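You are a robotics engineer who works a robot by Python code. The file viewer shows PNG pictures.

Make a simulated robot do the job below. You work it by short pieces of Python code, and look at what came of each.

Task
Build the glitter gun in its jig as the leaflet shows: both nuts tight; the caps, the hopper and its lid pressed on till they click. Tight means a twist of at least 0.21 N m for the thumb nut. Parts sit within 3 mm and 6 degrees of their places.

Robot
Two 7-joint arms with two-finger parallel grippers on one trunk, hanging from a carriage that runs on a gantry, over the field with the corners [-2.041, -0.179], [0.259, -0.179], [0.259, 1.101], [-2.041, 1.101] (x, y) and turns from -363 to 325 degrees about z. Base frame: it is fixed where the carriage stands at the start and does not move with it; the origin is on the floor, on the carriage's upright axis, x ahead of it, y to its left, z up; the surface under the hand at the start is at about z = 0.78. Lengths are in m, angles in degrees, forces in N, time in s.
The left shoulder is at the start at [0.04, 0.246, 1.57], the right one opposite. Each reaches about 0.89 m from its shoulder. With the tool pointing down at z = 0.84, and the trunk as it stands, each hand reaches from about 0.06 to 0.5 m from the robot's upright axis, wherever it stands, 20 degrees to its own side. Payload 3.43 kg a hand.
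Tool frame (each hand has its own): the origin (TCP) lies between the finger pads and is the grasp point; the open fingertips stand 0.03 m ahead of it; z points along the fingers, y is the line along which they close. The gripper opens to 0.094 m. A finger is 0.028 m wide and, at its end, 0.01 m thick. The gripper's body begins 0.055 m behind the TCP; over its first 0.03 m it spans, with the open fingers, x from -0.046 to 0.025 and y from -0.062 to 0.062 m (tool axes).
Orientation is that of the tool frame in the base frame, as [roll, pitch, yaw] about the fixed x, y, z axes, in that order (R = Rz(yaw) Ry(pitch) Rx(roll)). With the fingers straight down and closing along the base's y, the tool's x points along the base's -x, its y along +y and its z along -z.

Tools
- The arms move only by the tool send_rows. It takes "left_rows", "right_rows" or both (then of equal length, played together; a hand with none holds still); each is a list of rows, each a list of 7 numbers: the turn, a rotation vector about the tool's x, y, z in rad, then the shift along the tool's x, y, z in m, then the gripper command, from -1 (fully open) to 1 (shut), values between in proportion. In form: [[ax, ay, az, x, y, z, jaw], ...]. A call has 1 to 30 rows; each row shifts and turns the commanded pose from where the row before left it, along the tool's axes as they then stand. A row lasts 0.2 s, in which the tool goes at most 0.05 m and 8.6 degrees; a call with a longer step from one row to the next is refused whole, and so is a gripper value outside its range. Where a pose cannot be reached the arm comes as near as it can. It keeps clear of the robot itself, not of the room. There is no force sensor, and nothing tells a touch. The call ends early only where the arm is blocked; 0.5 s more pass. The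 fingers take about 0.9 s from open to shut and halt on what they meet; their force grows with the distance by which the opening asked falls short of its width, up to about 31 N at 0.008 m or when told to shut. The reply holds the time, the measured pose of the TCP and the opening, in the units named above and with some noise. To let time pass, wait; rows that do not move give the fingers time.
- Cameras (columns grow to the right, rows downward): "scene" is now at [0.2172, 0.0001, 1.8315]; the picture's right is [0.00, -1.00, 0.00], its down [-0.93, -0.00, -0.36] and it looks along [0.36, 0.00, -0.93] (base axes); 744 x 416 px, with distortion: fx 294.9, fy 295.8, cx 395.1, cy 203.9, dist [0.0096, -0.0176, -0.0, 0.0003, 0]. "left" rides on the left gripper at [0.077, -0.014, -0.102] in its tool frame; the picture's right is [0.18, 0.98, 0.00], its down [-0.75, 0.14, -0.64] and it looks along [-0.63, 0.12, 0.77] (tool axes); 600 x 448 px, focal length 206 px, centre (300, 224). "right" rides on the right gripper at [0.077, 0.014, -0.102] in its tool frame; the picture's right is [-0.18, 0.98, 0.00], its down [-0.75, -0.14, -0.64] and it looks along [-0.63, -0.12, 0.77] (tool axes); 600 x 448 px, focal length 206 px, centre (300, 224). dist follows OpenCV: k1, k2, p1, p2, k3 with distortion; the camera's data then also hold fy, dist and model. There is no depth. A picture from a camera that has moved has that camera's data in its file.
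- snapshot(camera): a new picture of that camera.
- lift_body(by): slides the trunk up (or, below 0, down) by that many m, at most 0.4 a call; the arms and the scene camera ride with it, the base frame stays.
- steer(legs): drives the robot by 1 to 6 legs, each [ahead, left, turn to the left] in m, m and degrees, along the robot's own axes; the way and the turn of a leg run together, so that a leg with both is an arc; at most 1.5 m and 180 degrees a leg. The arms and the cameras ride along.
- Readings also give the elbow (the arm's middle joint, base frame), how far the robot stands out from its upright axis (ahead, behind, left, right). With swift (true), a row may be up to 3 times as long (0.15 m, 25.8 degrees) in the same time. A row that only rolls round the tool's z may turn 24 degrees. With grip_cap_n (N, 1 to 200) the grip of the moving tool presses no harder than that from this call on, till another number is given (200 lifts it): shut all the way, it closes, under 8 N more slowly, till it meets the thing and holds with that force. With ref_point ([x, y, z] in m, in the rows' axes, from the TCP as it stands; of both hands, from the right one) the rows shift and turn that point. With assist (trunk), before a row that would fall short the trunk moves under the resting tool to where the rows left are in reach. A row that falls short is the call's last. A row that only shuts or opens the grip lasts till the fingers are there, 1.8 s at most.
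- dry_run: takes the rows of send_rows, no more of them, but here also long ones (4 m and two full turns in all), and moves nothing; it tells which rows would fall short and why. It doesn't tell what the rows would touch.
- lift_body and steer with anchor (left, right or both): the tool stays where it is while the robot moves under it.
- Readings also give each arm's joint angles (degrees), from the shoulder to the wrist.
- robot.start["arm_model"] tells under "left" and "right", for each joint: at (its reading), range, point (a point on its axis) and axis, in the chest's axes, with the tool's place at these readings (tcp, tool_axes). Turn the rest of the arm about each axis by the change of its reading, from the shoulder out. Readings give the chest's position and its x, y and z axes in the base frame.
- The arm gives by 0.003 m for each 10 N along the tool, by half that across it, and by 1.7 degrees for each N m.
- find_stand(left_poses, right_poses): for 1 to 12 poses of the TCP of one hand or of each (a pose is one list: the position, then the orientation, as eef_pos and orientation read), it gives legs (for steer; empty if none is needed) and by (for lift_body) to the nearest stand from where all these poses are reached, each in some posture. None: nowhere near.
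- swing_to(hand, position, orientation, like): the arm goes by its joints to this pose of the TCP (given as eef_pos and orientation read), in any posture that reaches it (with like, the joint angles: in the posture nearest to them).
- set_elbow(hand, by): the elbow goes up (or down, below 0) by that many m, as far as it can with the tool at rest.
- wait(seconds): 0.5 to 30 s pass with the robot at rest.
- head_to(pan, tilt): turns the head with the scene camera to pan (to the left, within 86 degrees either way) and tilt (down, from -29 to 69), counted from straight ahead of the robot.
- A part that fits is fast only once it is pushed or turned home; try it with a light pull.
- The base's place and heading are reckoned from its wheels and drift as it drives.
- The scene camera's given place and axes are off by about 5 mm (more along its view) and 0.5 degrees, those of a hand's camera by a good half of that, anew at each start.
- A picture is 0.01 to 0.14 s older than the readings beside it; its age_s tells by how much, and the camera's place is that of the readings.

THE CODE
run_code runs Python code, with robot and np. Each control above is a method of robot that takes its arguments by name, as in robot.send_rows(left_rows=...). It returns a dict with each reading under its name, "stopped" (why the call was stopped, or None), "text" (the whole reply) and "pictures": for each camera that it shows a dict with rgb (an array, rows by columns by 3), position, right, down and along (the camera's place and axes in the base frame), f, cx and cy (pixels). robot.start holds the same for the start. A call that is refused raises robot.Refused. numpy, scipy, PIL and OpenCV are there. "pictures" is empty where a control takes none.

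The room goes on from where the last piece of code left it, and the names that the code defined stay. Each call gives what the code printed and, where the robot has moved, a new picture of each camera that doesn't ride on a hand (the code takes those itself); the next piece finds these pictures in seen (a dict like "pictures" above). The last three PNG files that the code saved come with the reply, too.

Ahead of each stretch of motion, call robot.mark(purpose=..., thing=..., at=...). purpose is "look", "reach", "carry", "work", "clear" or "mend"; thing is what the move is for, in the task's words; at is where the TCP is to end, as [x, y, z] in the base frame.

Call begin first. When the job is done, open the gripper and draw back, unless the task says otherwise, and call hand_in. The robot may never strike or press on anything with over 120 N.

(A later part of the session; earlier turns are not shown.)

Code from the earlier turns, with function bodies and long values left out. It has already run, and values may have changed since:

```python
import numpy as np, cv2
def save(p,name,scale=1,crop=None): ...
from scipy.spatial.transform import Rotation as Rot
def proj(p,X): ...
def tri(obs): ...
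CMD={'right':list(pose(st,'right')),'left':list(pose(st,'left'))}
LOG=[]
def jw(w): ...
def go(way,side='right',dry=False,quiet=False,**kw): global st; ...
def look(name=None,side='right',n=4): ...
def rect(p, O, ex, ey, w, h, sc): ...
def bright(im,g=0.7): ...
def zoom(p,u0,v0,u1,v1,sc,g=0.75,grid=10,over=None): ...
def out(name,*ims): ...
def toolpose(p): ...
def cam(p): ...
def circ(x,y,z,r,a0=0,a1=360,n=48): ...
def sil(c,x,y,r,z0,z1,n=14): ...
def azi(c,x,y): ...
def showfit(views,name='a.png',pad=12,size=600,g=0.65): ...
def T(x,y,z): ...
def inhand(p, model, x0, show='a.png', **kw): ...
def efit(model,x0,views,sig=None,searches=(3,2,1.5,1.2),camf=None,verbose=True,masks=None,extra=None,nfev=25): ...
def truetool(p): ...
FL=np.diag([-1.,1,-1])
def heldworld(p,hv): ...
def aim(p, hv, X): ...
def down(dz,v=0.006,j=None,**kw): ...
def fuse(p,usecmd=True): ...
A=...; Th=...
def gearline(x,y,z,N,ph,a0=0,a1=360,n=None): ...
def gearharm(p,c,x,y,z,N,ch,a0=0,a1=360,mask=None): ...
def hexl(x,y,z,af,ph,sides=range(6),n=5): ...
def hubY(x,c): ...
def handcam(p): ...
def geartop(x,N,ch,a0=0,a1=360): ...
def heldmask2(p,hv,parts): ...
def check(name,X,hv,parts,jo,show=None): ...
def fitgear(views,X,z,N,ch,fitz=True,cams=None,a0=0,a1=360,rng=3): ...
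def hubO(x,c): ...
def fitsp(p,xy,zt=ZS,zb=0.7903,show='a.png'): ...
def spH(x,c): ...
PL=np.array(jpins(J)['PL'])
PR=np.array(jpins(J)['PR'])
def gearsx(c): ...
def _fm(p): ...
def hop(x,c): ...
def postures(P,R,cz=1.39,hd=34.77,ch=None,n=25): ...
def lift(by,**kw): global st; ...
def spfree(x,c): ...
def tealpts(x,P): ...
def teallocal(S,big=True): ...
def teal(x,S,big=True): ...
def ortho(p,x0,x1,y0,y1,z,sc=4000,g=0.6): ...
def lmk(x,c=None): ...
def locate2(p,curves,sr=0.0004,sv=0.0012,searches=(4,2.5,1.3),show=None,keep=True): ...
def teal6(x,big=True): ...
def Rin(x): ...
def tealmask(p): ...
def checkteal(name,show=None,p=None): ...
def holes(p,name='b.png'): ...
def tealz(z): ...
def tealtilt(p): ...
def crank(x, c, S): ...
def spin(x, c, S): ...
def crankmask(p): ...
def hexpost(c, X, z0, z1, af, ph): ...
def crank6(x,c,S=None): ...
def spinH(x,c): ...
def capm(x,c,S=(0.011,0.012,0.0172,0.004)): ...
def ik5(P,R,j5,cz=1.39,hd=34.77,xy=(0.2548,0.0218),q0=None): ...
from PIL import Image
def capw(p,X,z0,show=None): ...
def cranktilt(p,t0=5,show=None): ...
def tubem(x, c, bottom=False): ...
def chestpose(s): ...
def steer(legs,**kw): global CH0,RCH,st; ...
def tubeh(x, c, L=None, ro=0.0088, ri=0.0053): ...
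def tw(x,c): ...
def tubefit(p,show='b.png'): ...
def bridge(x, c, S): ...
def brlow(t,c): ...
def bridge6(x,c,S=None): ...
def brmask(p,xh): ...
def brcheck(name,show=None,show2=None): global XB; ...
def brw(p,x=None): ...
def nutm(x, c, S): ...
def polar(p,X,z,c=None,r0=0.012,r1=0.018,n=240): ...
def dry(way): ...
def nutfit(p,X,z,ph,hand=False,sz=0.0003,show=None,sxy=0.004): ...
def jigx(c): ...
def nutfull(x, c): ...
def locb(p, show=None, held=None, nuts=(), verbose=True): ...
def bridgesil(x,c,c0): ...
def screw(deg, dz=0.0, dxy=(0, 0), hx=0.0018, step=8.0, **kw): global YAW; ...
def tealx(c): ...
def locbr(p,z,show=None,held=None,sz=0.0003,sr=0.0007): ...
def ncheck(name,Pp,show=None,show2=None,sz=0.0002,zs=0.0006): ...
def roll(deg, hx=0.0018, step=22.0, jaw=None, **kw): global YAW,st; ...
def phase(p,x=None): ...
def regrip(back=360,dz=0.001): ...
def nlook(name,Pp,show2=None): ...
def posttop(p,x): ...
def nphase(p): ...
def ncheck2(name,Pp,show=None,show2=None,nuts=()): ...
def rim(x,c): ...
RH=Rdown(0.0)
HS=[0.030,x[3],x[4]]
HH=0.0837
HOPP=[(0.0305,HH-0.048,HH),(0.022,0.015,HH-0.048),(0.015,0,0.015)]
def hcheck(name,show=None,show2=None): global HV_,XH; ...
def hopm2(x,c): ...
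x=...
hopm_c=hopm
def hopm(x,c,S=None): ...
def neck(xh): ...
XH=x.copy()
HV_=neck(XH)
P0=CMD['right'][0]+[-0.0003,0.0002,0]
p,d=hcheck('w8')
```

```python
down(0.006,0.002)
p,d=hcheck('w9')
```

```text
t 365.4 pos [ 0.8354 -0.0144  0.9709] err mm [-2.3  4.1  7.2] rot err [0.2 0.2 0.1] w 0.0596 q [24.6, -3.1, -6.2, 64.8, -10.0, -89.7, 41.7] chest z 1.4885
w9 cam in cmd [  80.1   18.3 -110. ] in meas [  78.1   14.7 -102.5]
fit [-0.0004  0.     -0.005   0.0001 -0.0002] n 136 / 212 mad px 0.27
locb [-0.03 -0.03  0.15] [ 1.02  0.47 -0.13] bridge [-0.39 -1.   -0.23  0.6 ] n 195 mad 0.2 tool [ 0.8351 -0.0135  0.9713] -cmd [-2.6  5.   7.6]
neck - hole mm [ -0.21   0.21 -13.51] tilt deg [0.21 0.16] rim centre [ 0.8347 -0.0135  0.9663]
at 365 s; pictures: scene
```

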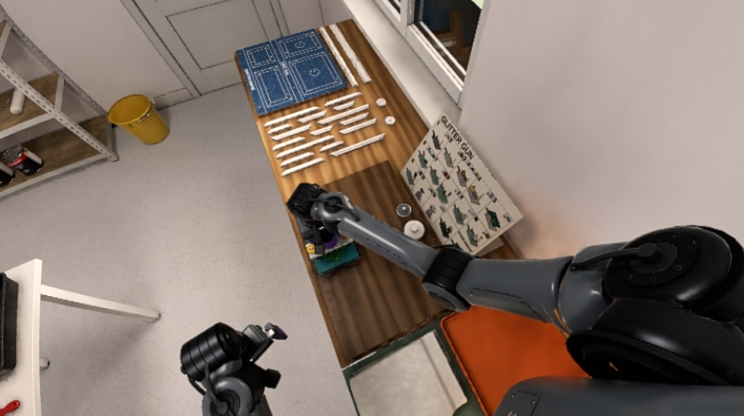

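```python
down(0.004,0.002)
p,d=hcheck('w10'); zr=heldworld(p,XH[:3])[2]; dfl=(truetool(p)[0]-p['cmd'][0])[2]-0.0024; print('give',dfl)
if dfl>0.007:
    down(-dfl+0.0005,0.0045)
    robot.mark(purpose='work',thing='purple hopper (light pull)',at=[A[0],A[1]-0.001,0.978])
    go([(CMD['right'][0],None,None),(CMD['right'][0],None,None),(CMD['right'][0]+[0,0,0.009],None,None,0.002)],grip_cap_n=2.5)
    XH=XH+[0,0,-0.004,0,0]; p,d=hcheck('w11','b.png','a.png'); print('rim z before',zr)
```

```text
t 366.1 pos [ 0.8355 -0.0144  0.9708] err mm [-2.2  4.1 11.1] rot err [ 0.1  0.1 -0. ] w 0.0596 q [24.6, -3.1, -6.4, 64.8, -9.9, -89.7, 41.7] chest z 1.4885
w10 cam in cmd [  80.1   18.5 -113.8] in meas [  78.1   14.6 -102.5]
fit [-0.0003 -0.     -0.0051 -0.     -0.0002] n 142 / 212 mad px 0.31
locb [-0.03 -0.02  0.16] [ 0.89  0.58 -0.13] bridge [-0.5  -0.99 -0.19  0.68] n 201 mad 0.19 tool [ 0.8351 -0.0134  0.9712] -cmd [-2.7  5.1 11.5]
neck - hole mm [ -0.15   0.27 -13.79] tilt deg [0.3  0.17] rim centre [ 0.8347 -0.0134  0.9661]
give 0.009124663222872156
t 366.7 pos [ 0.8354 -0.0144  0.9708] err mm [-2.3  4.1  2.5] rot err [ 0.1 -0.  -0. ] w 0.0596 q [24.5, -3.0, -6.4, 65.1, -9.8, -89.8, 41.7] chest z 1.4878
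t 368.7 pos [ 0.8344 -0.0157  0.9787] err mm [-3.3  2.8  1.4] rot err [ 0.1  0.1 -0. ] w 0.0598 q [24.6, -3.2, -6.2, 66.1, -9.8, -91.0, 41.6] chest z 1.4883
w11 cam in cmd [  80.6   17.6 -102.3] in meas [  77.5   15.  -100.7]
fit [-0.0003 -0.0001 -0.012   0.0001 -0.    ] n 149 / 212 mad px 0.28
locb [-0.04  0.01  0.14] [1.02 1.17 0.52] bridge [-0.57 -1.06 -0.21  0.7 ] n 207 mad 0.21 tool [ 0.8348 -0.0138  0.978 ] -cmd [-3.   4.8  0.7]
neck - hole mm [ -0.01   0.22 -13.87] tilt deg [ 0.05 -0.02] rim centre [ 0.8344 -0.0138  0.966 ]
rim z before 0.9660816519162618
at 369 s; pictures: scene, a.png, b.png
```

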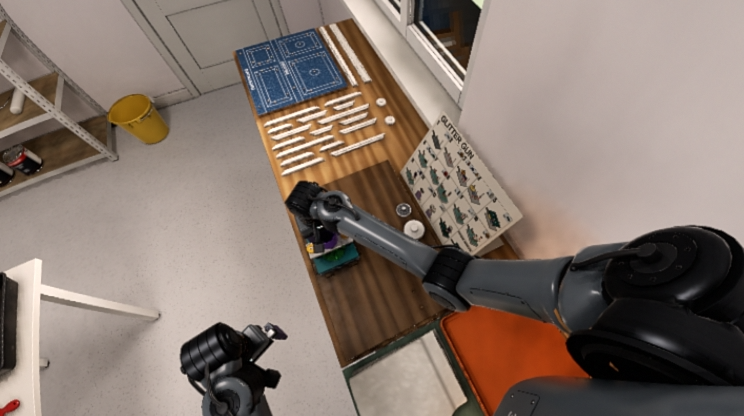

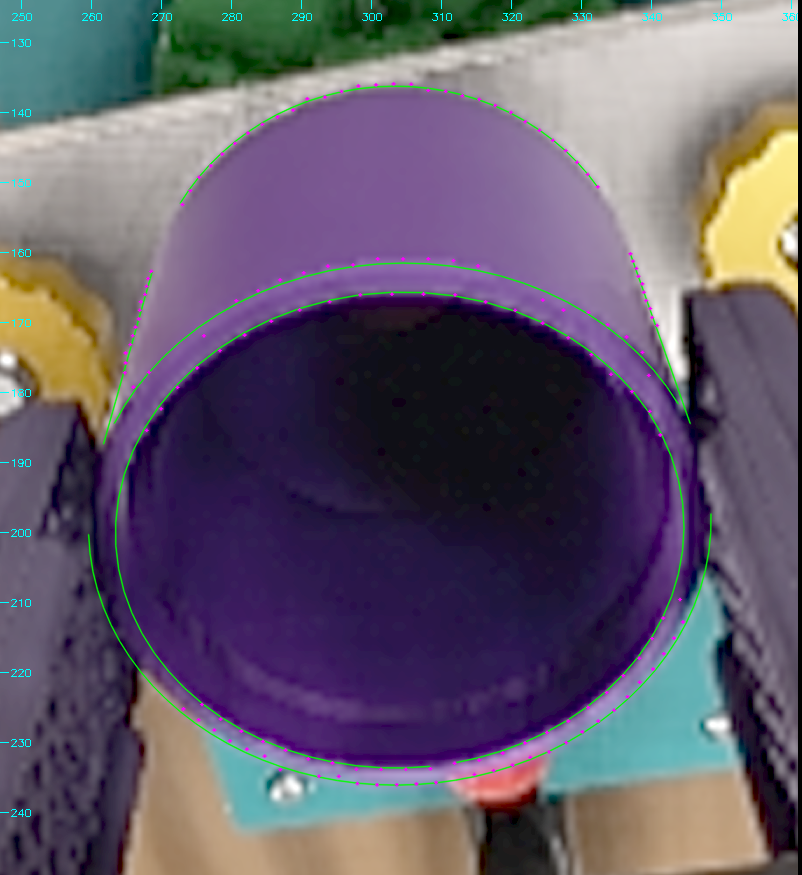

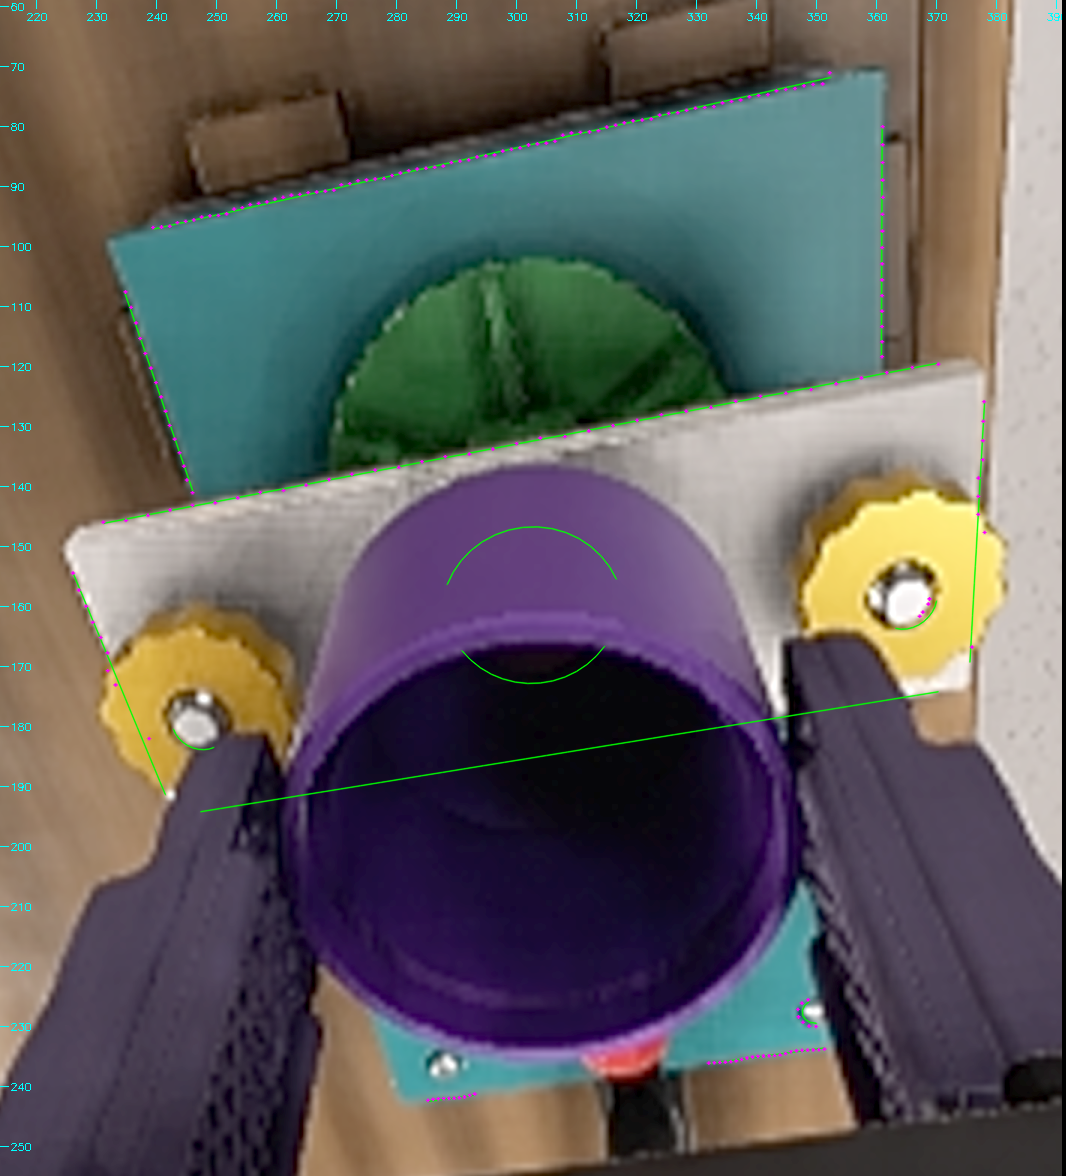

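```python
HOP=np.array([0.8346,-0.0136,0.9661])
V_={q['name']:q for q in LOG}
ims=[]
for n in ['r1b','r3','u4','u16','leaf3','t1']:
    q=V_[n]; uv=np.round(proj(cam(q),np.array([[0.87,-0.29,0.80]]))[0]); print(n,np.round(cam(q)['position'],3),uv)
    uv=np.clip(uv,[45,45],[555,400]); ims.append(zoom(q,uv[0]-45,uv[1]-45,uv[0]+45,uv[1]+45,5,g=0.8))
Image.fromarray(np.vstack([np.hstack(ims[:3]),np.hstack(ims[3:])])).save('a.png')
ims=[]
for n in ['r1b','r3','u4','q1','v1','u1']:
    q=V_[n]; uv=np.round(proj(cam(q),np.array([[0.80,-0.29,0.805]]))[0]); print(n,np.round(cam(q)['position'],3),uv)
    uv=np.clip(uv,[75,75],[525,370]); ims.append(zoom(q,uv[0]-75,uv[1]-75,uv[0]+75,uv[1]+75,3,g=0.9,grid=20))
Image.fromarray(np.vstack([np.hstack(ims[:3]),np.hstack(ims[3:])])).save('b.png')
out('c.png',zoom(V_['t1'],85,5,200,85,8,g=0.9),zoom(V_['r2'],30,100,150,185,6,g=0.8))
```

```text
r1b [ 0.793 -0.312  1.07 ] [242. 108.]
r3 [ 0.638 -0.372  0.968] [130. 238.]
u4 [ 0.912 -0.071  1.057] [518.  75.]
u16 [ 0.912 -0.046  1.037] [496. 156.]
leaf3 [ 0.835 -0.214  0.901] [382. -71.]
t1 [ 0.925 -0.288  0.966] [272. -98.]
r1b [ 0.793 -0.312  1.07 ] [299.  83.]
r3 [ 0.638 -0.372  0.968] [179. 223.]
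u4 [ 0.912 -0.071  1.057] [489. 146.]
q1 [ 0.632 -0.29   0.971] [ 68. 111.]
v1 [ 0.564 -0.297  0.975] [ -1. 130.]
u1 [ 0.793 -0.211  0.967] [440.  17.]
at 369 s; pictures: a.png, b.png, c.png
```

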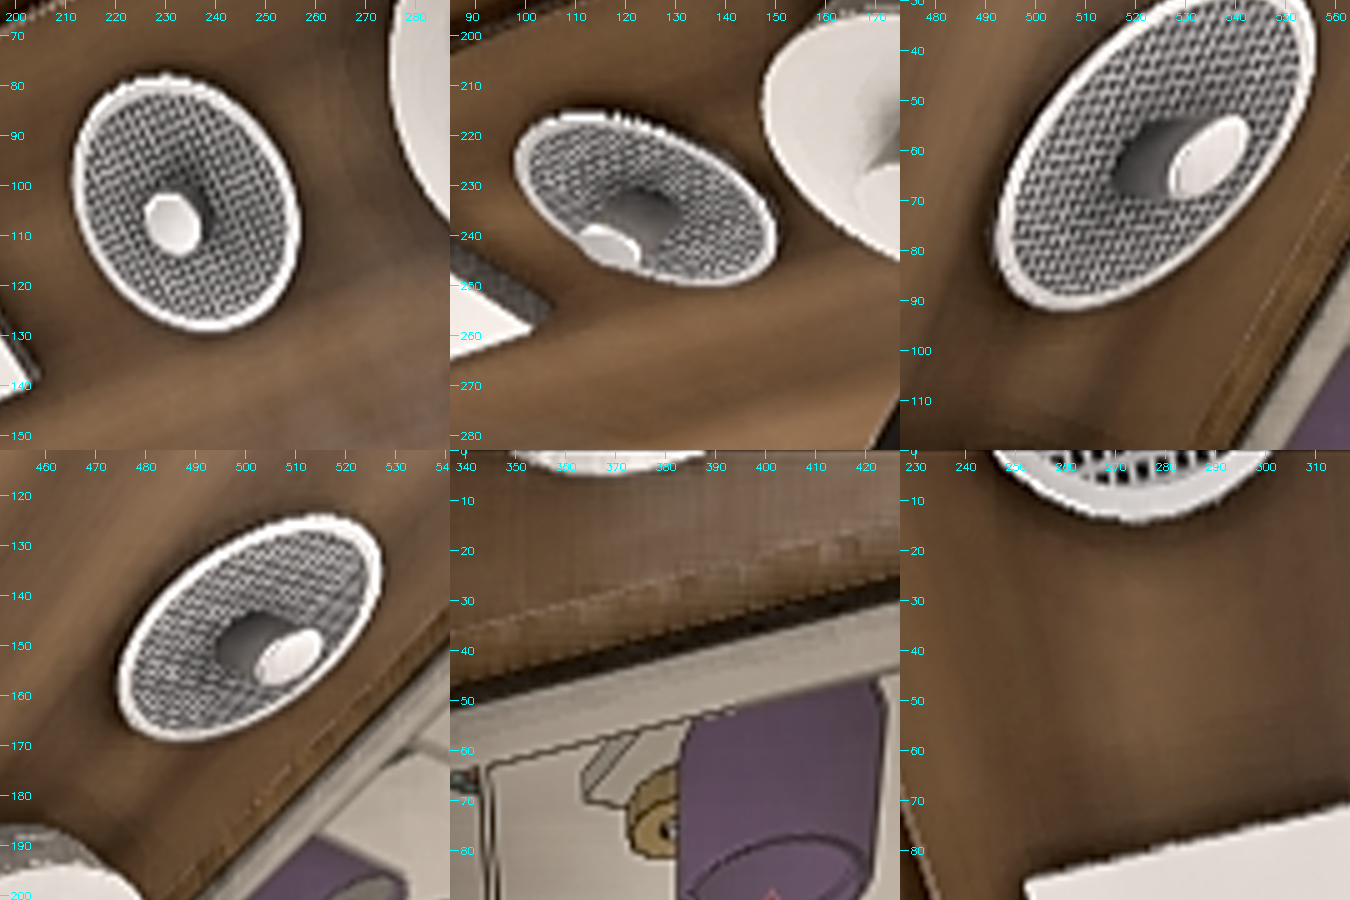

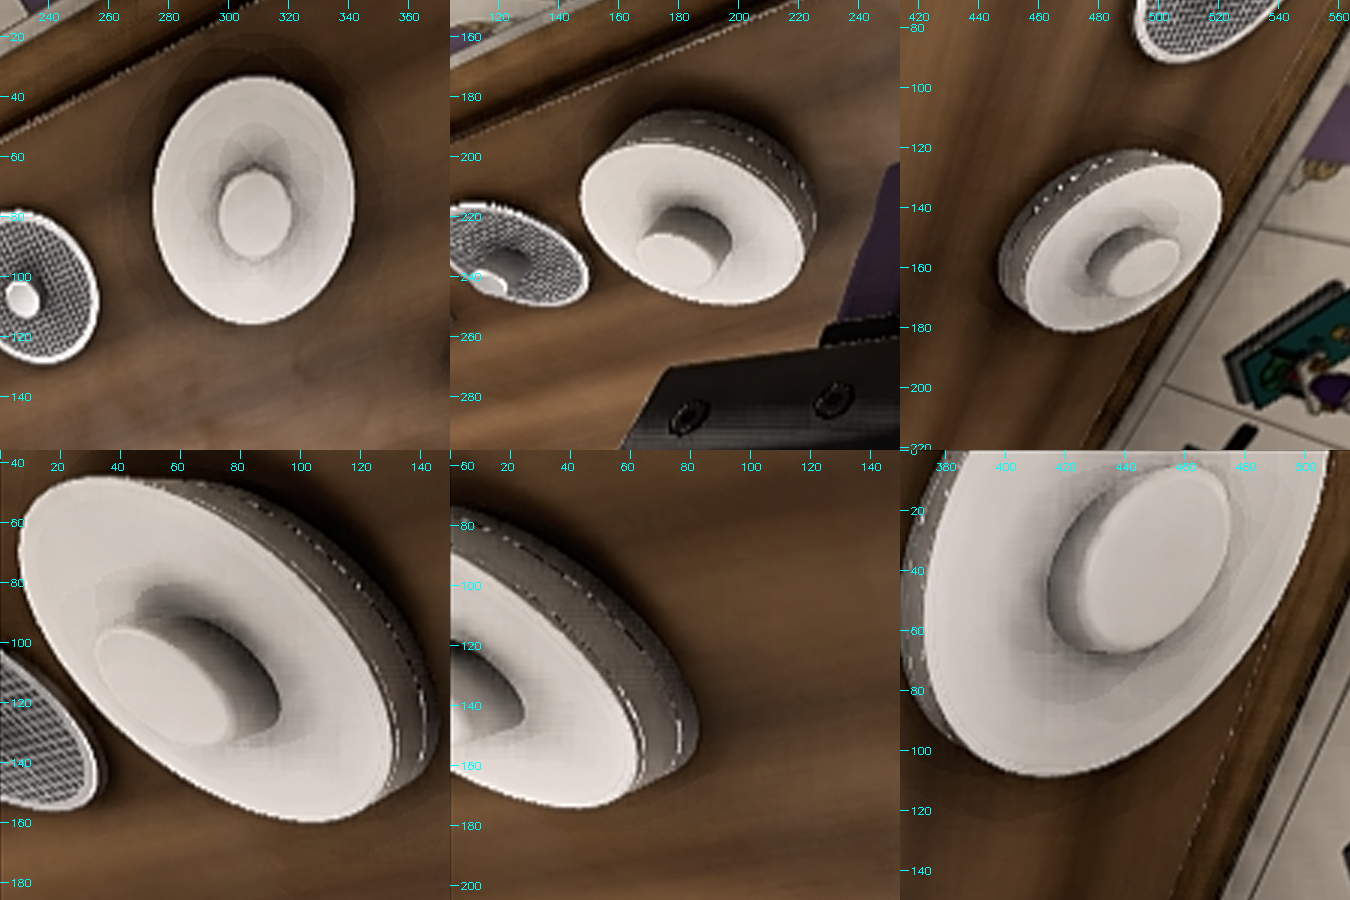

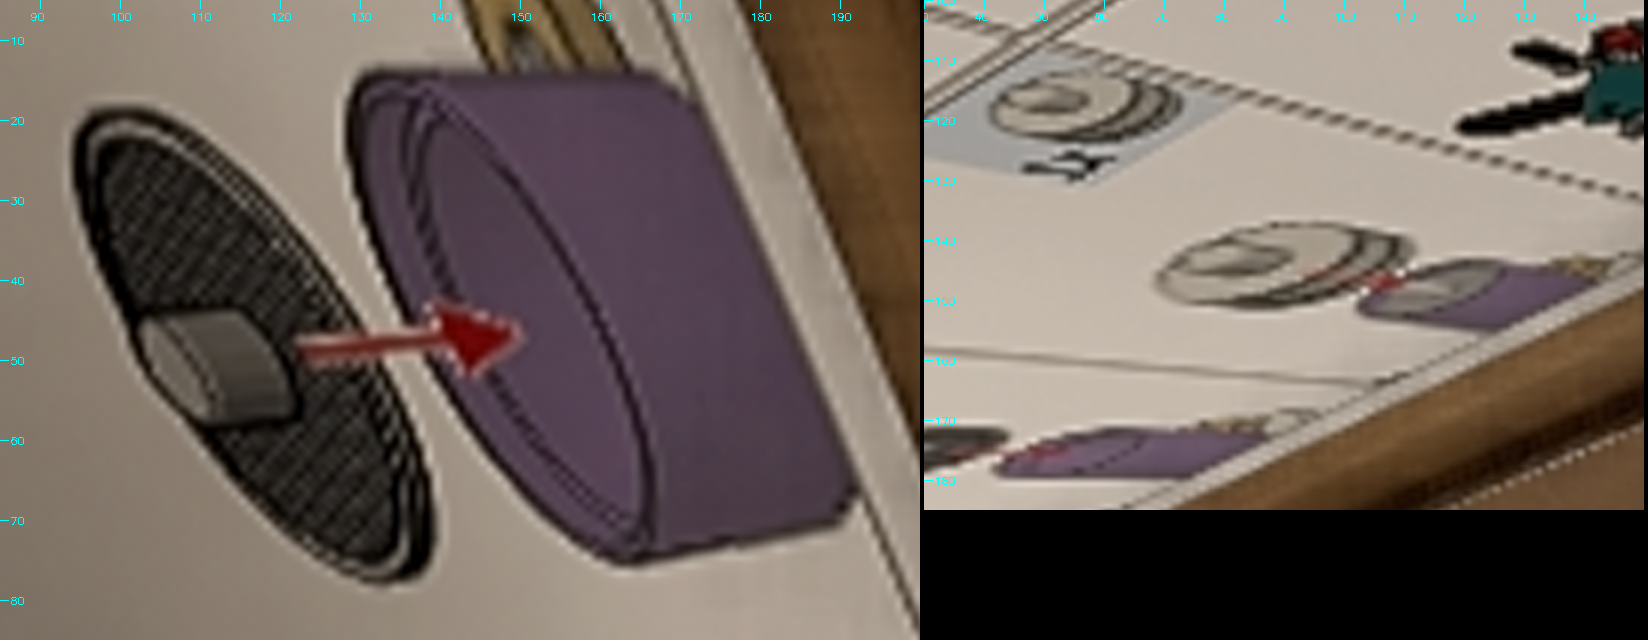

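```python
def knobbed(x,c,S,low=True):
    # x: centre x,y, z of the top face ; S: radius, knob radius, knob height, side height
    a=azi(c,x[0],x[1]); near=np.hypot(c['position'][0]-x[0],c['position'][1]-x[1])<S[0]*1.2
    o=[circ(x[0],x[1],x[2],S[0],n=72),circ(x[0],x[1],x[2]+S[2],S[1],n=32)]
    if not near:
        o+=sil(c,x[0],x[1],S[1],x[2]+0.002,x[2]+S[2]-0.002,8)
        if low: o.append(circ(x[0],x[1],x[2]-S[3],S[0],a-55,a+55,30))
    return o
c=cam(V_['r1b']); print(tri([(cam(V_['r1b']),231.5,108),(cam(V_['u4']),535,61.5),(cam(V_['r3']),116.5,242),(cam(V_['u16']),508.7,152.5)]))
print(tri([(cam(V_['r1b']),309,79),(cam(V_['u4']),495,160),(cam(V_['r3']),180,234),(cam(V_['q1']),55,115),(cam(V_['u1']),450,37)]))
vs=[V_[n] for n in('r1b','r2','r3','u4','u16')]
xs=efit(lambda x,c:knobbed(x[:3],c,[x[3],x[4],x[5],0.003],low=False),[0.883,-0.2965,0.7935,0.026,0.0065,0.015],vs,masks=[_fm(q) for q in vs],searches=(7,5,3,1.5)); showfit(vs,'a.png',size=320)
vs=[V_[n] for n in('r1b','r2','r3','u4','q1','u1')]
xl=efit(lambda x,c:knobbed(x[:3],c,[x[3],x[4],x[5],x[2]-0.7903]),[0.791,-0.2985,0.811,0.034,0.0115,0.012],vs,masks=[_fm(q) for q in vs],searches=(7,5,3,1.5)); showfit(vs,'b.png',size=280)
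q=V_['v2']; c=cam(q); xr=efit(lambda x,c:[circ(x[0],x[1],0.874,0.0274,n=60)],[0.5694,-0.2886],[q],searches=(6,3,1.5))
out('c.png',bright(rect(c,[xr[0]-0.035,xr[1]+0.035,0.874],[1,0,0],[0,-1,0],0.07,0.07,10000),0.4),zoom(V_['w2'],255,165,355,245,8,g=0.4))
```

```text
(array([ 0.87922498, -0.29422751,  0.80694085]), [array([0.6, 0.5]), array([-0.8,  1.6]), array([-0.1, -0.4]), array([ 1.7, -1.2])])
(array([ 0.79009119, -0.28940225,  0.82368286]), [array([-0.3,  2.3]), array([ 0.3, -0.1]), array([-1.2, -0.6]), array([2.3, 0.1]), array([1.4, 2.3])])
fit [ 0.88   -0.2934  0.7938  0.0262  0.0064  0.0135] n 523 / 600 mad px 0.62
fit [ 0.79   -0.2884  0.8112  0.0345  0.0116  0.0141] n 692 / 854 mad px 0.47
fit [ 0.5694 -0.2888] n 39 / 60 mad px 0.27
at 369 s; pictures: a.png, b.png, c.png
```

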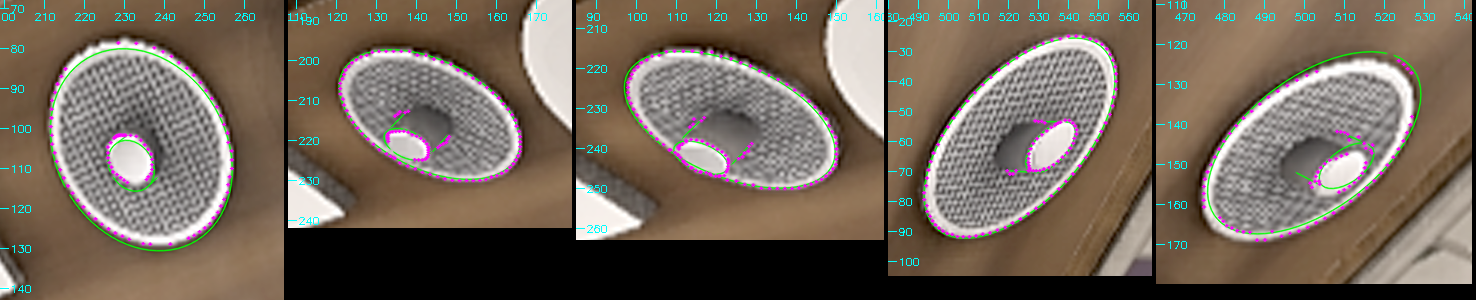

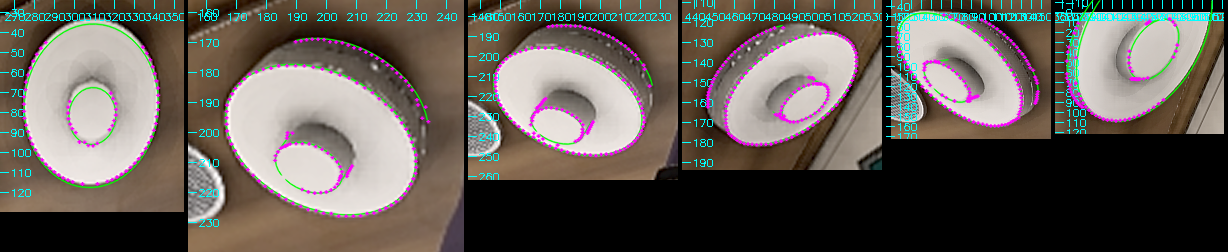

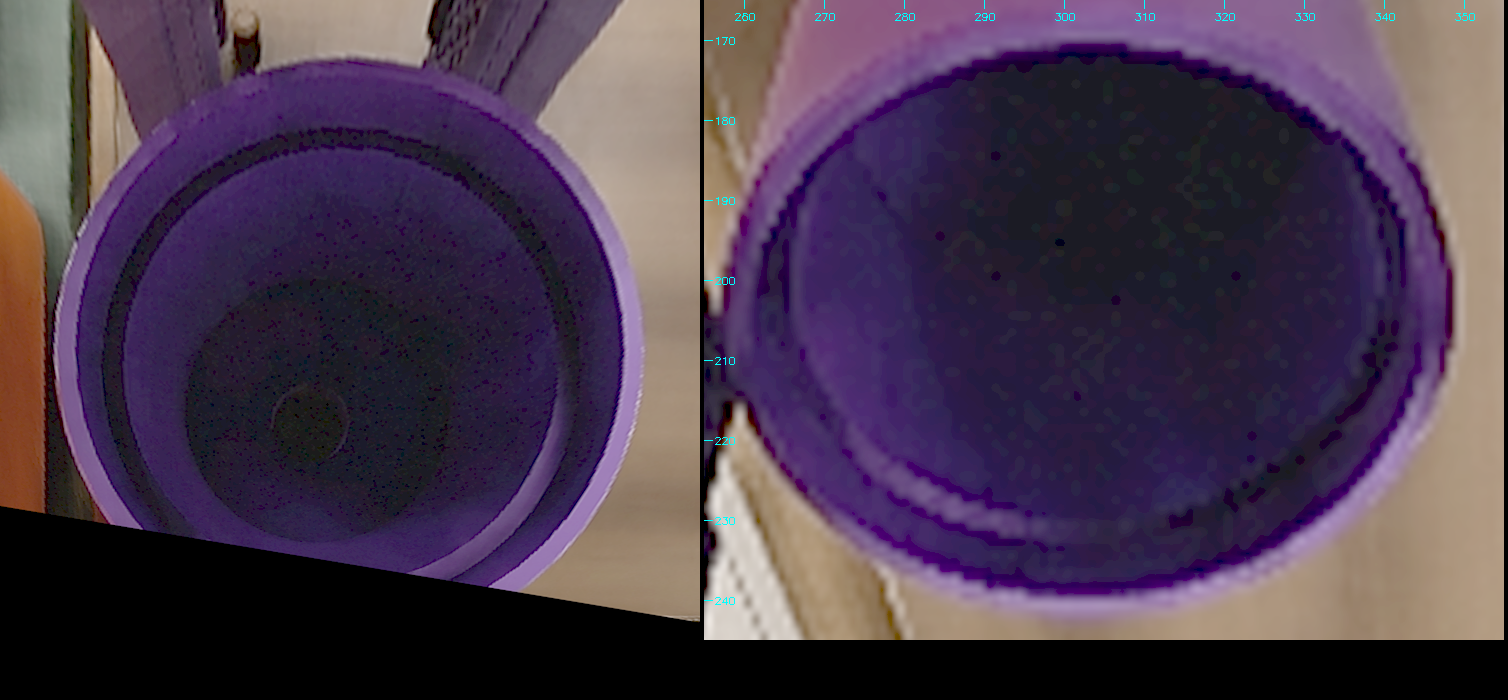

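```python
robot.mark(purpose='clear',thing='purple hopper',at=[A[0],A[1],1.008])
P0=CMD['right'][0].copy()
go([(P0,None,jw(0.072)),(P0,None,None),(P0+[0,0,0.03],None,None,0.03)],grip_cap_n=200)
p=look('x0',n=6); locb(p,None,held=heldmask2(p,[0,0,0.9661-1.009-HH],HOPP),nuts=[(PR,0.912),(PL,0.912)],sr=0.0007)
x=efit(hopm,[*HOP,0,0],[p],masks=[_fm(p)],searches=(3,2,1.3),sig=[.002,.002,.003,.001,.001]); save(p,'g.png',2)
SV=np.array([0.880,-0.2934,0.7938]); SVS=[0.0263,0.0064,0.0135,0.003]; OFF=np.array([-0.004,0.003,0.003])
robot.mark(purpose='reach',thing='sieve',at=[SV[0],SV[1],0.828])
way=[(T(0.848,-0.09,1.005),RH,jw(0.03)),(T(0.874,-0.25,0.90),RH,None),(T(SV[0],SV[1],0.858),RH,None)]
o=go(way+[(T(SV[0],SV[1],0.826),RH,None)],dry=True)
if 'every row' in o['text']:
    go(way); p=look('x1',n=6); fuse(p); save(p,'h.png',2)
    x=efit(lambda x,c:knobbed(x[:3],c,[x[3],x[4],x[5],0.003],low=False),[*SV,*SVS[:3]],[p],masks=[_fm(p)],searches=(7,5,3,1.5),sig=[.005,.005,.0003,.001,.0005,.002]); showfit([p],'a.png',size=800,g=0.9)
```

```text
t 370.0 pos [ 0.8339 -0.0142  1.0116] err mm [-3.8  4.3  4.3] rot err [ 0.1  0.1 -0. ] w 0.0724 q [24.2, -3.8, -5.4, 71.7, -10.0, -96.3, 41.2] chest z 1.4882
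x0 cam in cmd [  81.    17.7 -104.6] in meas [  77.4   13.6 -100.1]
locb [-0.02  0.06  0.2 ] [1.73 1.65 1.81] bridge [-0.36 -1.06 -0.23  0.77] n 338 mad 0.21 tool [ 0.835  -0.0131  1.0116] -cmd [-2.7  5.4  4.3]
fit [ 0.8351 -0.0137  0.9655 -0.0002  0.    ] n 204 / 212 mad px 0.23
10 rows: every row is in reach
t 372.3 pos [ 0.8791 -0.2921  0.8582] err mm [-4.9  4.3  3.2] rot err [-0.1  0.4  0.1] w 0.0296 q [19.3, 13.1, 17.1, 49.8, -19.4, -71.4, 22.6] chest z 1.4883
x1 cam in cmd [  80.9   18.8 -105.2] in meas [  76.7   14.5 -101.5]
fused [ 0.8796 -0.2922  0.8578] spread [0.5 0.8 0.5]
fit [ 0.8797 -0.2923  0.7938  0.0262  0.0063  0.0137] n 95 / 120 mad px 0.16
at 372 s; pictures: scene, g.png, h.png, a.png
```

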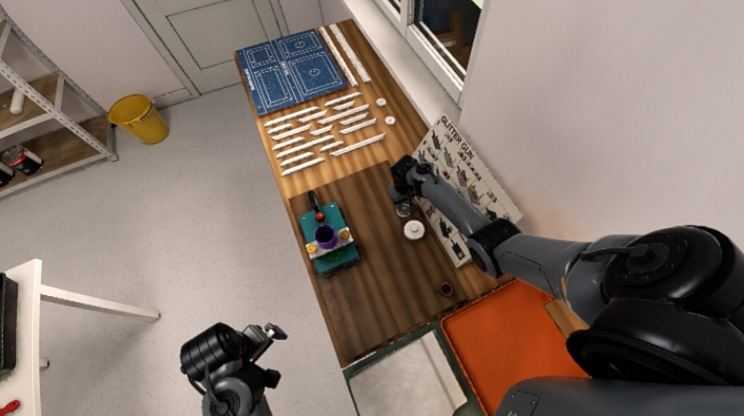

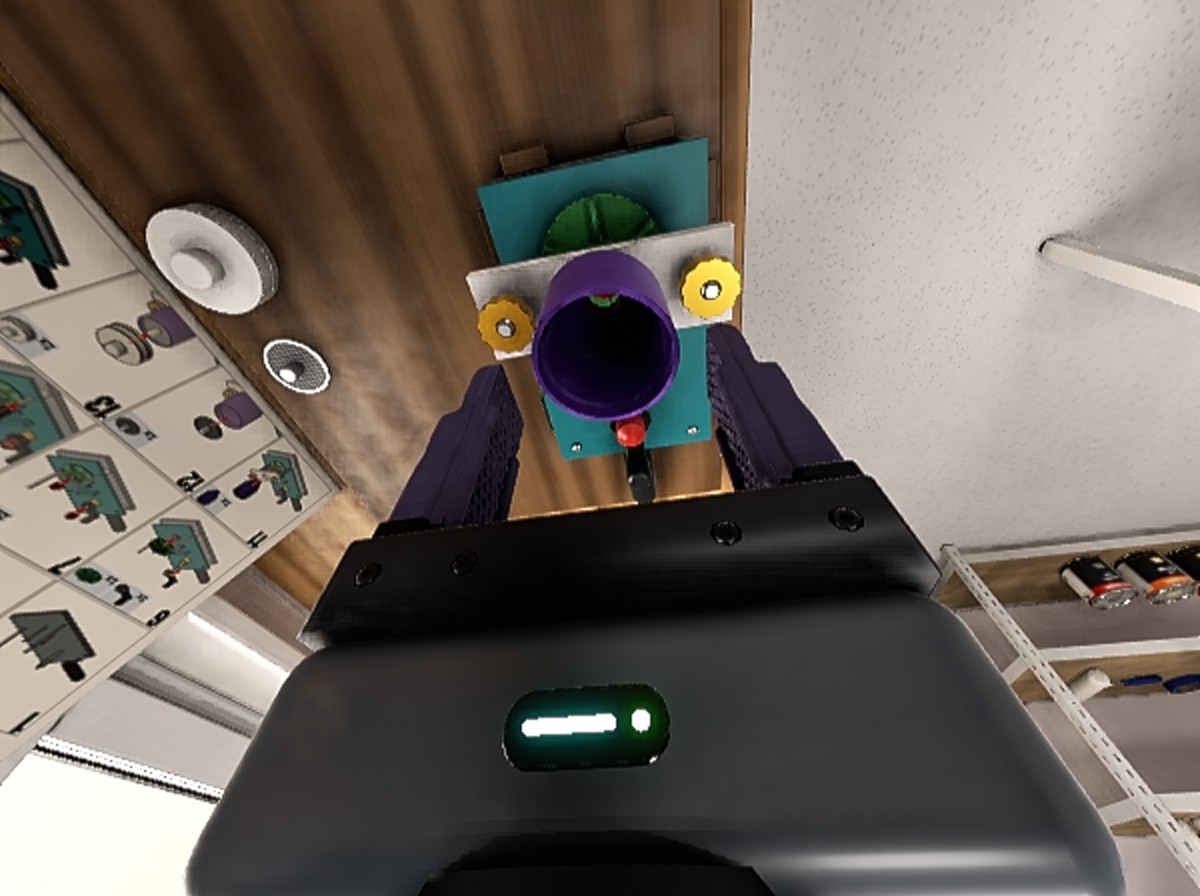

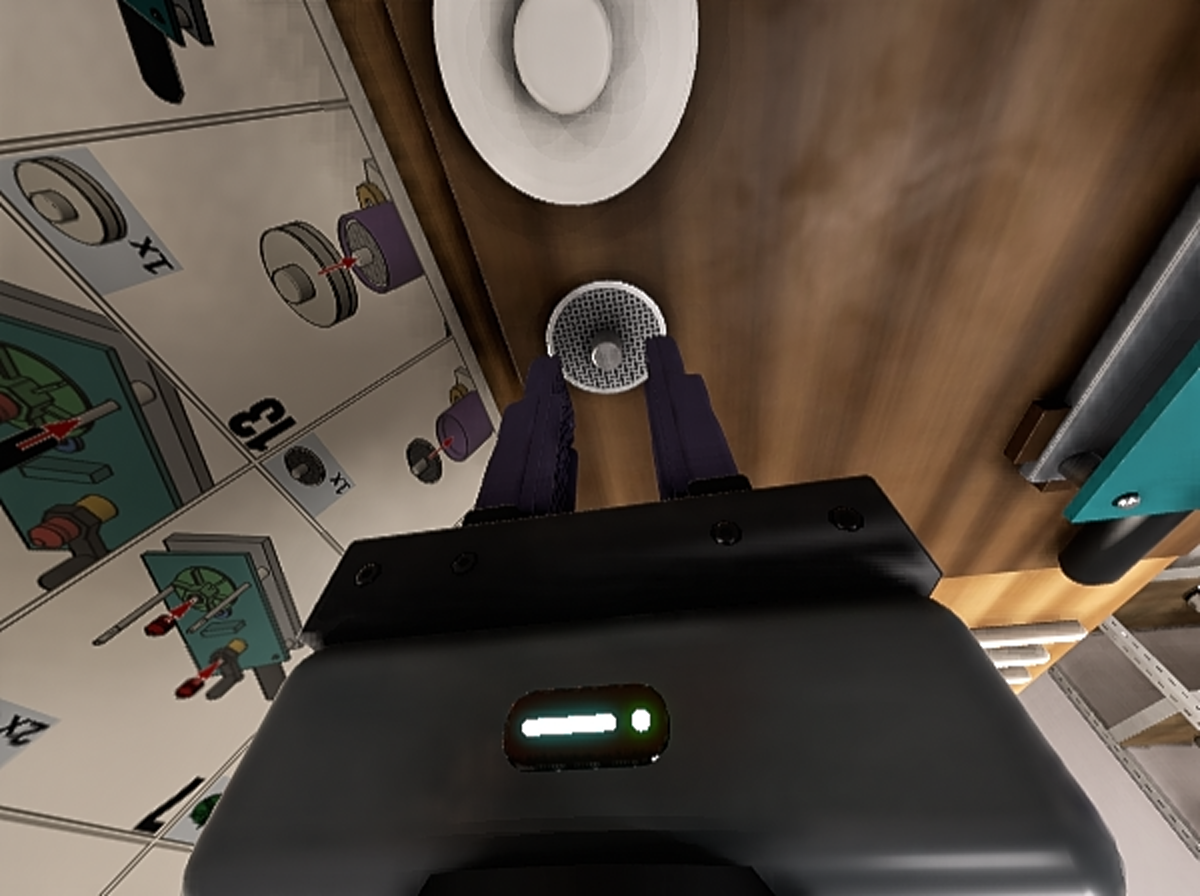

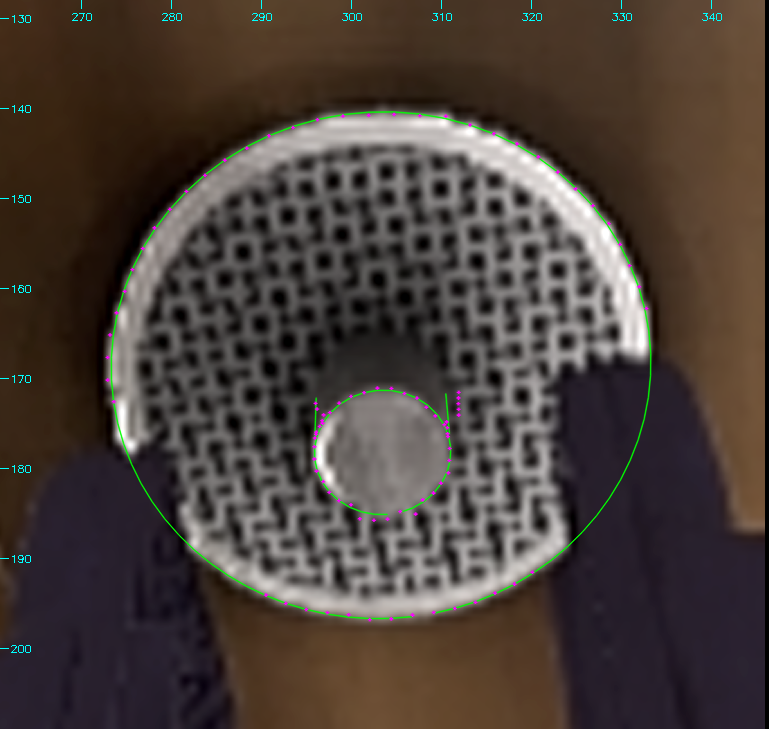

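```python
SV=x[:3].copy(); SVS=[x[3],x[4],x[5],0.003]
go([(T(SV[0],SV[1],0.8278),RH,jw(0.024),0.015)])
p=look('x2',n=6); fuse(p)
def svm(x,c):
    # disc top centre x,y,z ; tilt about X and Y in degrees
    R=Rot.from_rotvec(np.radians([x[3],x[4],0])).as_matrix(); o=np.array(x[:3])
    return [k@R.T+o for k in(circ(0,0,0,SVS[0],n=72),circ(0,0,SVS[2],SVS[1],n=32))]
xs=inhand(p,svm,[0,0,-0.034,0,0],masks=[_fm(p)],searches=(4,2,1.3),sig=[.003,.003,.0005,.2,.2],show=None)
dv=np.array([xs[0] if abs(xs[0])>0.0007 else 0,xs[1] if abs(xs[1])>0.0007 else 0,0])
if np.abs(dv).max()<0.003:
    go([(CMD['right'][0]+dv,None,1.0)]+([(CMD['right'][0]+dv,None,1.0)] if dv.any() else []))
    p=look('x3',n=6); fuse(p); zs_=SV[2]-truetool(p)[0][2]
    xs=inhand(p,svm,[0,0,zs_,0,0],masks=[_fm(p)],searches=(3,2,1.3),sig=[.003,.003,.0003,1,1],show=None); showfit([p],'a.png',size=800,g=0.9)
```

```text
t 373.3 pos [ 0.8786 -0.2928  0.828 ] err mm [-5.5  3.6  3. ] rot err [-0.1  0.4  0.1] w 0.0238 q [23.2, 14.3, 14.2, 38.3, -16.2, -63.9, 20.6] chest z 1.4882
x2 cam in cmd [  82.3   18.5 -103.7] in meas [  77.5   14.9 -100.2]
fused [ 0.879  -0.2926  0.8269] spread [0.9 0.7 1. ]
fit [ 0.0005 -0.0006 -0.0336 -0.0323 -0.1468] n 62 / 104 mad px 0.19
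t 374.1 pos [ 0.8787 -0.2926  0.8279] err mm [-5.4  3.8  2.9] rot err [-0.1  0.4  0.1] w 0.0115 q [23.2, 14.3, 14.2, 38.3, -16.2, -63.9, 20.6] chest z 1.4882
x3 cam in cmd [  82.3   18.6 -103.6] in meas [  77.6   14.8 -100.2]
fused [ 0.8791 -0.2925  0.8269] spread [0.9 0.7 1. ]
fit [ 0.0004 -0.0001 -0.0332 -0.1359  0.0921] n 36 / 104 mad px 0.15
at 374 s; pictures: scene, a.png
```

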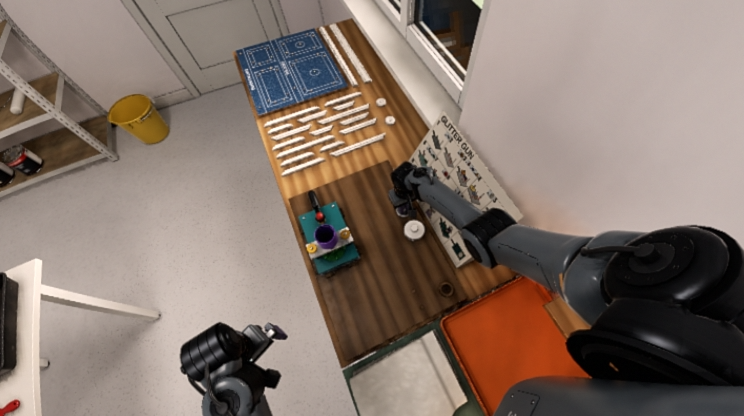

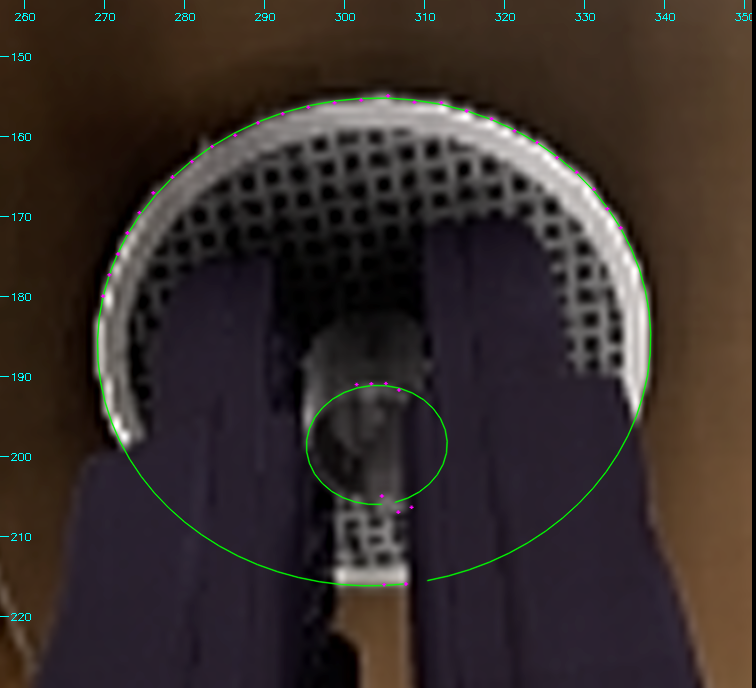

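```python
XS=xs.copy(); HSV=np.array([xs[0],xs[1],xs[2]-0.0034]); SVP=[(0.0267,0,0.004),(0.007,0,0.017)]
HOP=np.array([0.8348,-0.0136,0.9659])
robot.mark(purpose='carry',thing='sieve',at=[HOP[0],HOP[1],0.995])
OFF=np.array([-0.0028,0.005,0.003]); P0=CMD['right'][0].copy()
hov=Th(HOP+[0,0,0.006],RH,HSV)
way=[(P0+[-0.002,0.01,0.035],None,None),(hov+[0.012,-0.075,0.012],RH,None),(hov+[0,0,0.007],RH,None),(hov,RH,None)]
o=go(way+[(hov-[0,0,0.02],RH,None)],dry=True)
def hopin(p,held,z0,show=None):
    # the standing hopper in the hand's frame, its axis known from the camera's attitude
    Rt=truetool(p)[1]@FL; dn=Rt.T@np.array([0,0,-1.0])*HS[2]
    x=inhand(p,lambda x,c:hopm([*x[:3],dn[0],dn[1]],c),z0,masks=[_fm(p)|held],searches=(3,2,1.3),sig=[.002,.002,.0006],show=None,verbose=False)
    if show: showfit([p],show,size=900,g=0.7)
    print('hopper in hand',np.round(x*1e3,2),'n',efit.n,'mad',round(efit.mad,2)); return x,dn/HS[2]
def topcheck(name,hv,parts,show=None,show2=None):
    p=look(name,n=8); held=heldmask2(p,hv,parts)
    P,R=toolpose(p); hh=FL@R.T@(HOP-(p['cmd'][0]+OFF))
    locb(p,show2,held=held|heldmask2(p,hh-[0,0,HH],HOPP),nuts=[(PR,0.912),(PL,0.912)],sr=0.0007)
    P,R=truetool(p); hh=FL@R.T@(HOP-P); d1=(heldworld(p,hv)-HOP)*1e3
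    x,dn=hopin(p,held,hh,show); d2=R@FL@(np.array(hv)-x)*1e3
    print('held - rim mm: by jig',np.round(d1,2),' by hopper',np.round(d2,2)); return p,d1,d2
if 'every row' in o['text']:
    go(way); p,d1,d2=topcheck('x4',HSV,SVP,'a.png')
    xs=inhand(p,svm,XS,masks=[_fm(p)],searches=(3,2,1.3),sig=[.003,.003,.0003,1,1],show=None); showfit([p],'b.png',size=800,g=0.9)
```

```text
11 rows: every row is in reach
t 376.5 pos [ 0.8336 -0.0155  1.0063] err mm [-3.6  3.   0.8] rot err [ 0.1  0.2 -0. ] w 0.0115 q [24.0, -3.7, -5.1, 71.4, -10.5, -95.9, 41.5] chest z 1.4882
x4 cam in cmd [  80.8   16.9 -103.5] in meas [  77.6   14.1 -102.4]
locb [-0.02  0.05  0.1 ] [ 1.27 -0.29  0.71] bridge [-0.61 -1.17 -0.31  0.99] n 217 mad 0.19 tool [ 0.8343 -0.016   1.0076] -cmd [-2.9  2.6  2.1]
hopper in hand [  0.29   1.74 -41.18] n 117 mad 0.24
held - rim mm: by jig [-0.29 -2.39  5.12]  by hopper [ 0.11 -1.8   4.61]
fit [ 0.0004 -0.0001 -0.0333 -0.3187  0.069 ] n 36 / 104 mad px 0.19
at 376 s; pictures: scene, a.png, b.png
```

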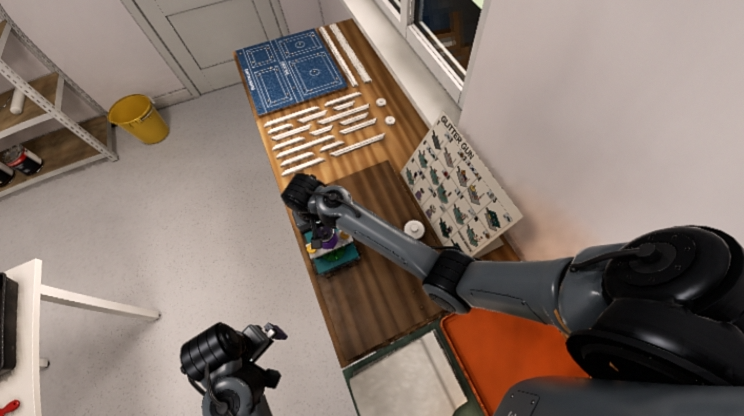

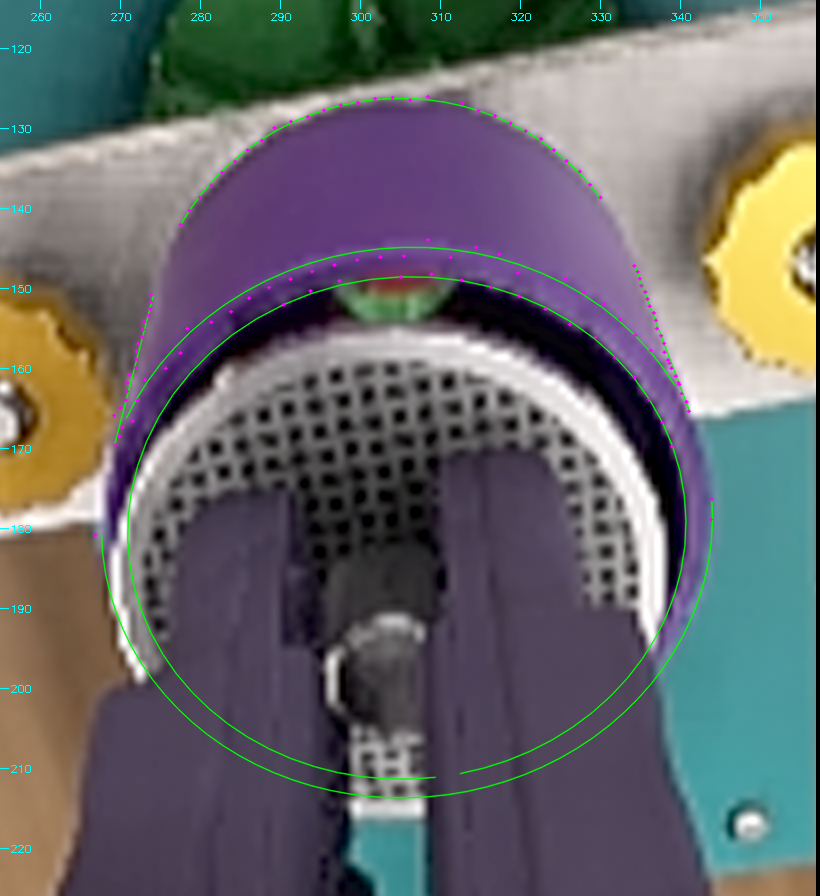

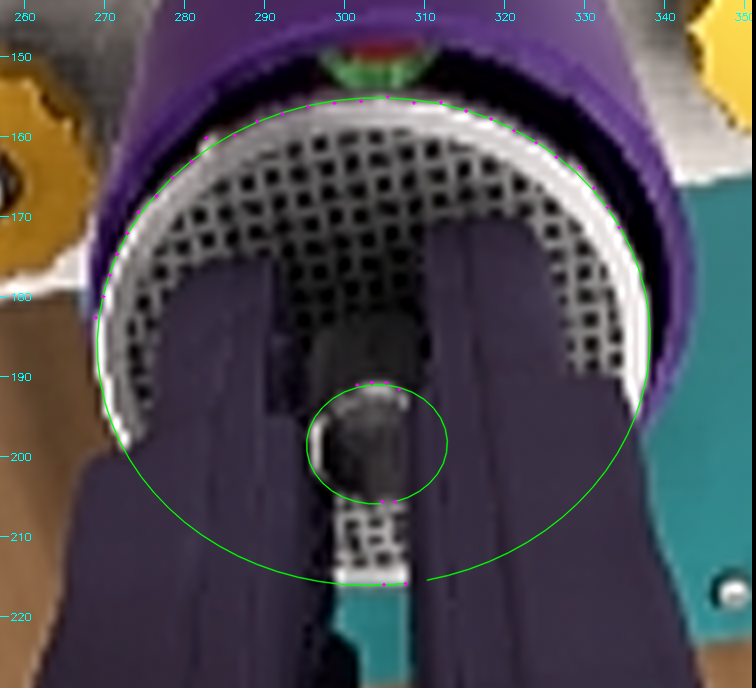

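```python
go([(CMD['right'][0]+[0,0.0019,-0.0032],RH,None)])
p,d1,d2=topcheck('x5',HSV,SVP)
d=(d1+2*d2)/3
if np.hypot(*d[:2])<1.5:
    P0=CMD['right'][0]-[d[0]*1e-3+0.0002,d[1]*1e-3,0]
    go([(P0-[0,0,0.0005],RH,None),(P0-[0,0,d[2]*1e-3+0.0078],RH,None,0.0023)])
    p,d1,d2=topcheck('x6',HSV,SVP,'a.png')
    xs=inhand(p,svm,XS,masks=[_fm(p)],searches=(3,2,1.3),sig=[.003,.003,.0003,1,1],show=None)
    out('b.png',zoom(p,250,135,360,230,9,g=0.8))
```

```text
t 377.0 pos [ 0.8339 -0.0143  1.0023] err mm [-3.3  2.3  0. ] rot err [ 0.1  0.2 -0. ] w 0.0115 q [24.3, -3.7, -5.5, 70.4, -10.3, -95.1, 41.7] chest z 1.4882
x5 cam in cmd [  79.4   17.9 -102.5] in meas [  76.5   15.8 -102.2]
locb [-0.01  0.06  0.11] [ 0.25 -0.29  1.64] bridge [-0.48 -1.12 -0.22  1.26] n 219 mad 0.22 tool [ 0.8345 -0.0129  1.0042] -cmd [-2.7  3.7  1.9]
hopper in hand [  0.37  -1.11 -38.57] n 99 mad 0.25
held - rim mm: by jig [-0.12  0.7   1.71]  by hopper [0.01 1.05 2.01]
t 378.4 pos [ 0.8336 -0.015   0.9943] err mm [-3.5  2.6  1.7] rot err [ 0.1  0.2 -0. ] w 0.0115 q [24.2, -3.5, -5.7, 69.1, -10.2, -93.8, 41.6] chest z 1.4883
x6 cam in cmd [  80.1   17.9 -103.5] in meas [  77.    15.5 -101.5]
locb [0.   0.06 0.08] [ 0.46 -0.02  1.61] bridge [-0.51 -1.26 -0.29  0.92] n 214 mad 0.21 tool [ 0.834  -0.0137  0.9956] -cmd [-3.   3.9  3. ]
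hopper in hand [  0.36  -0.54 -28.63] n 80 mad 0.21
held - rim mm: by jig [-0.53 -0.05 -6.92]  by hopper [-0.02  0.5  -7.94]
fit [ 0.0007 -0.0002 -0.0333 -0.5118  0.3121] n 36 / 104 mad px 0.17
at 378 s; pictures: scene, a.png, b.png
```

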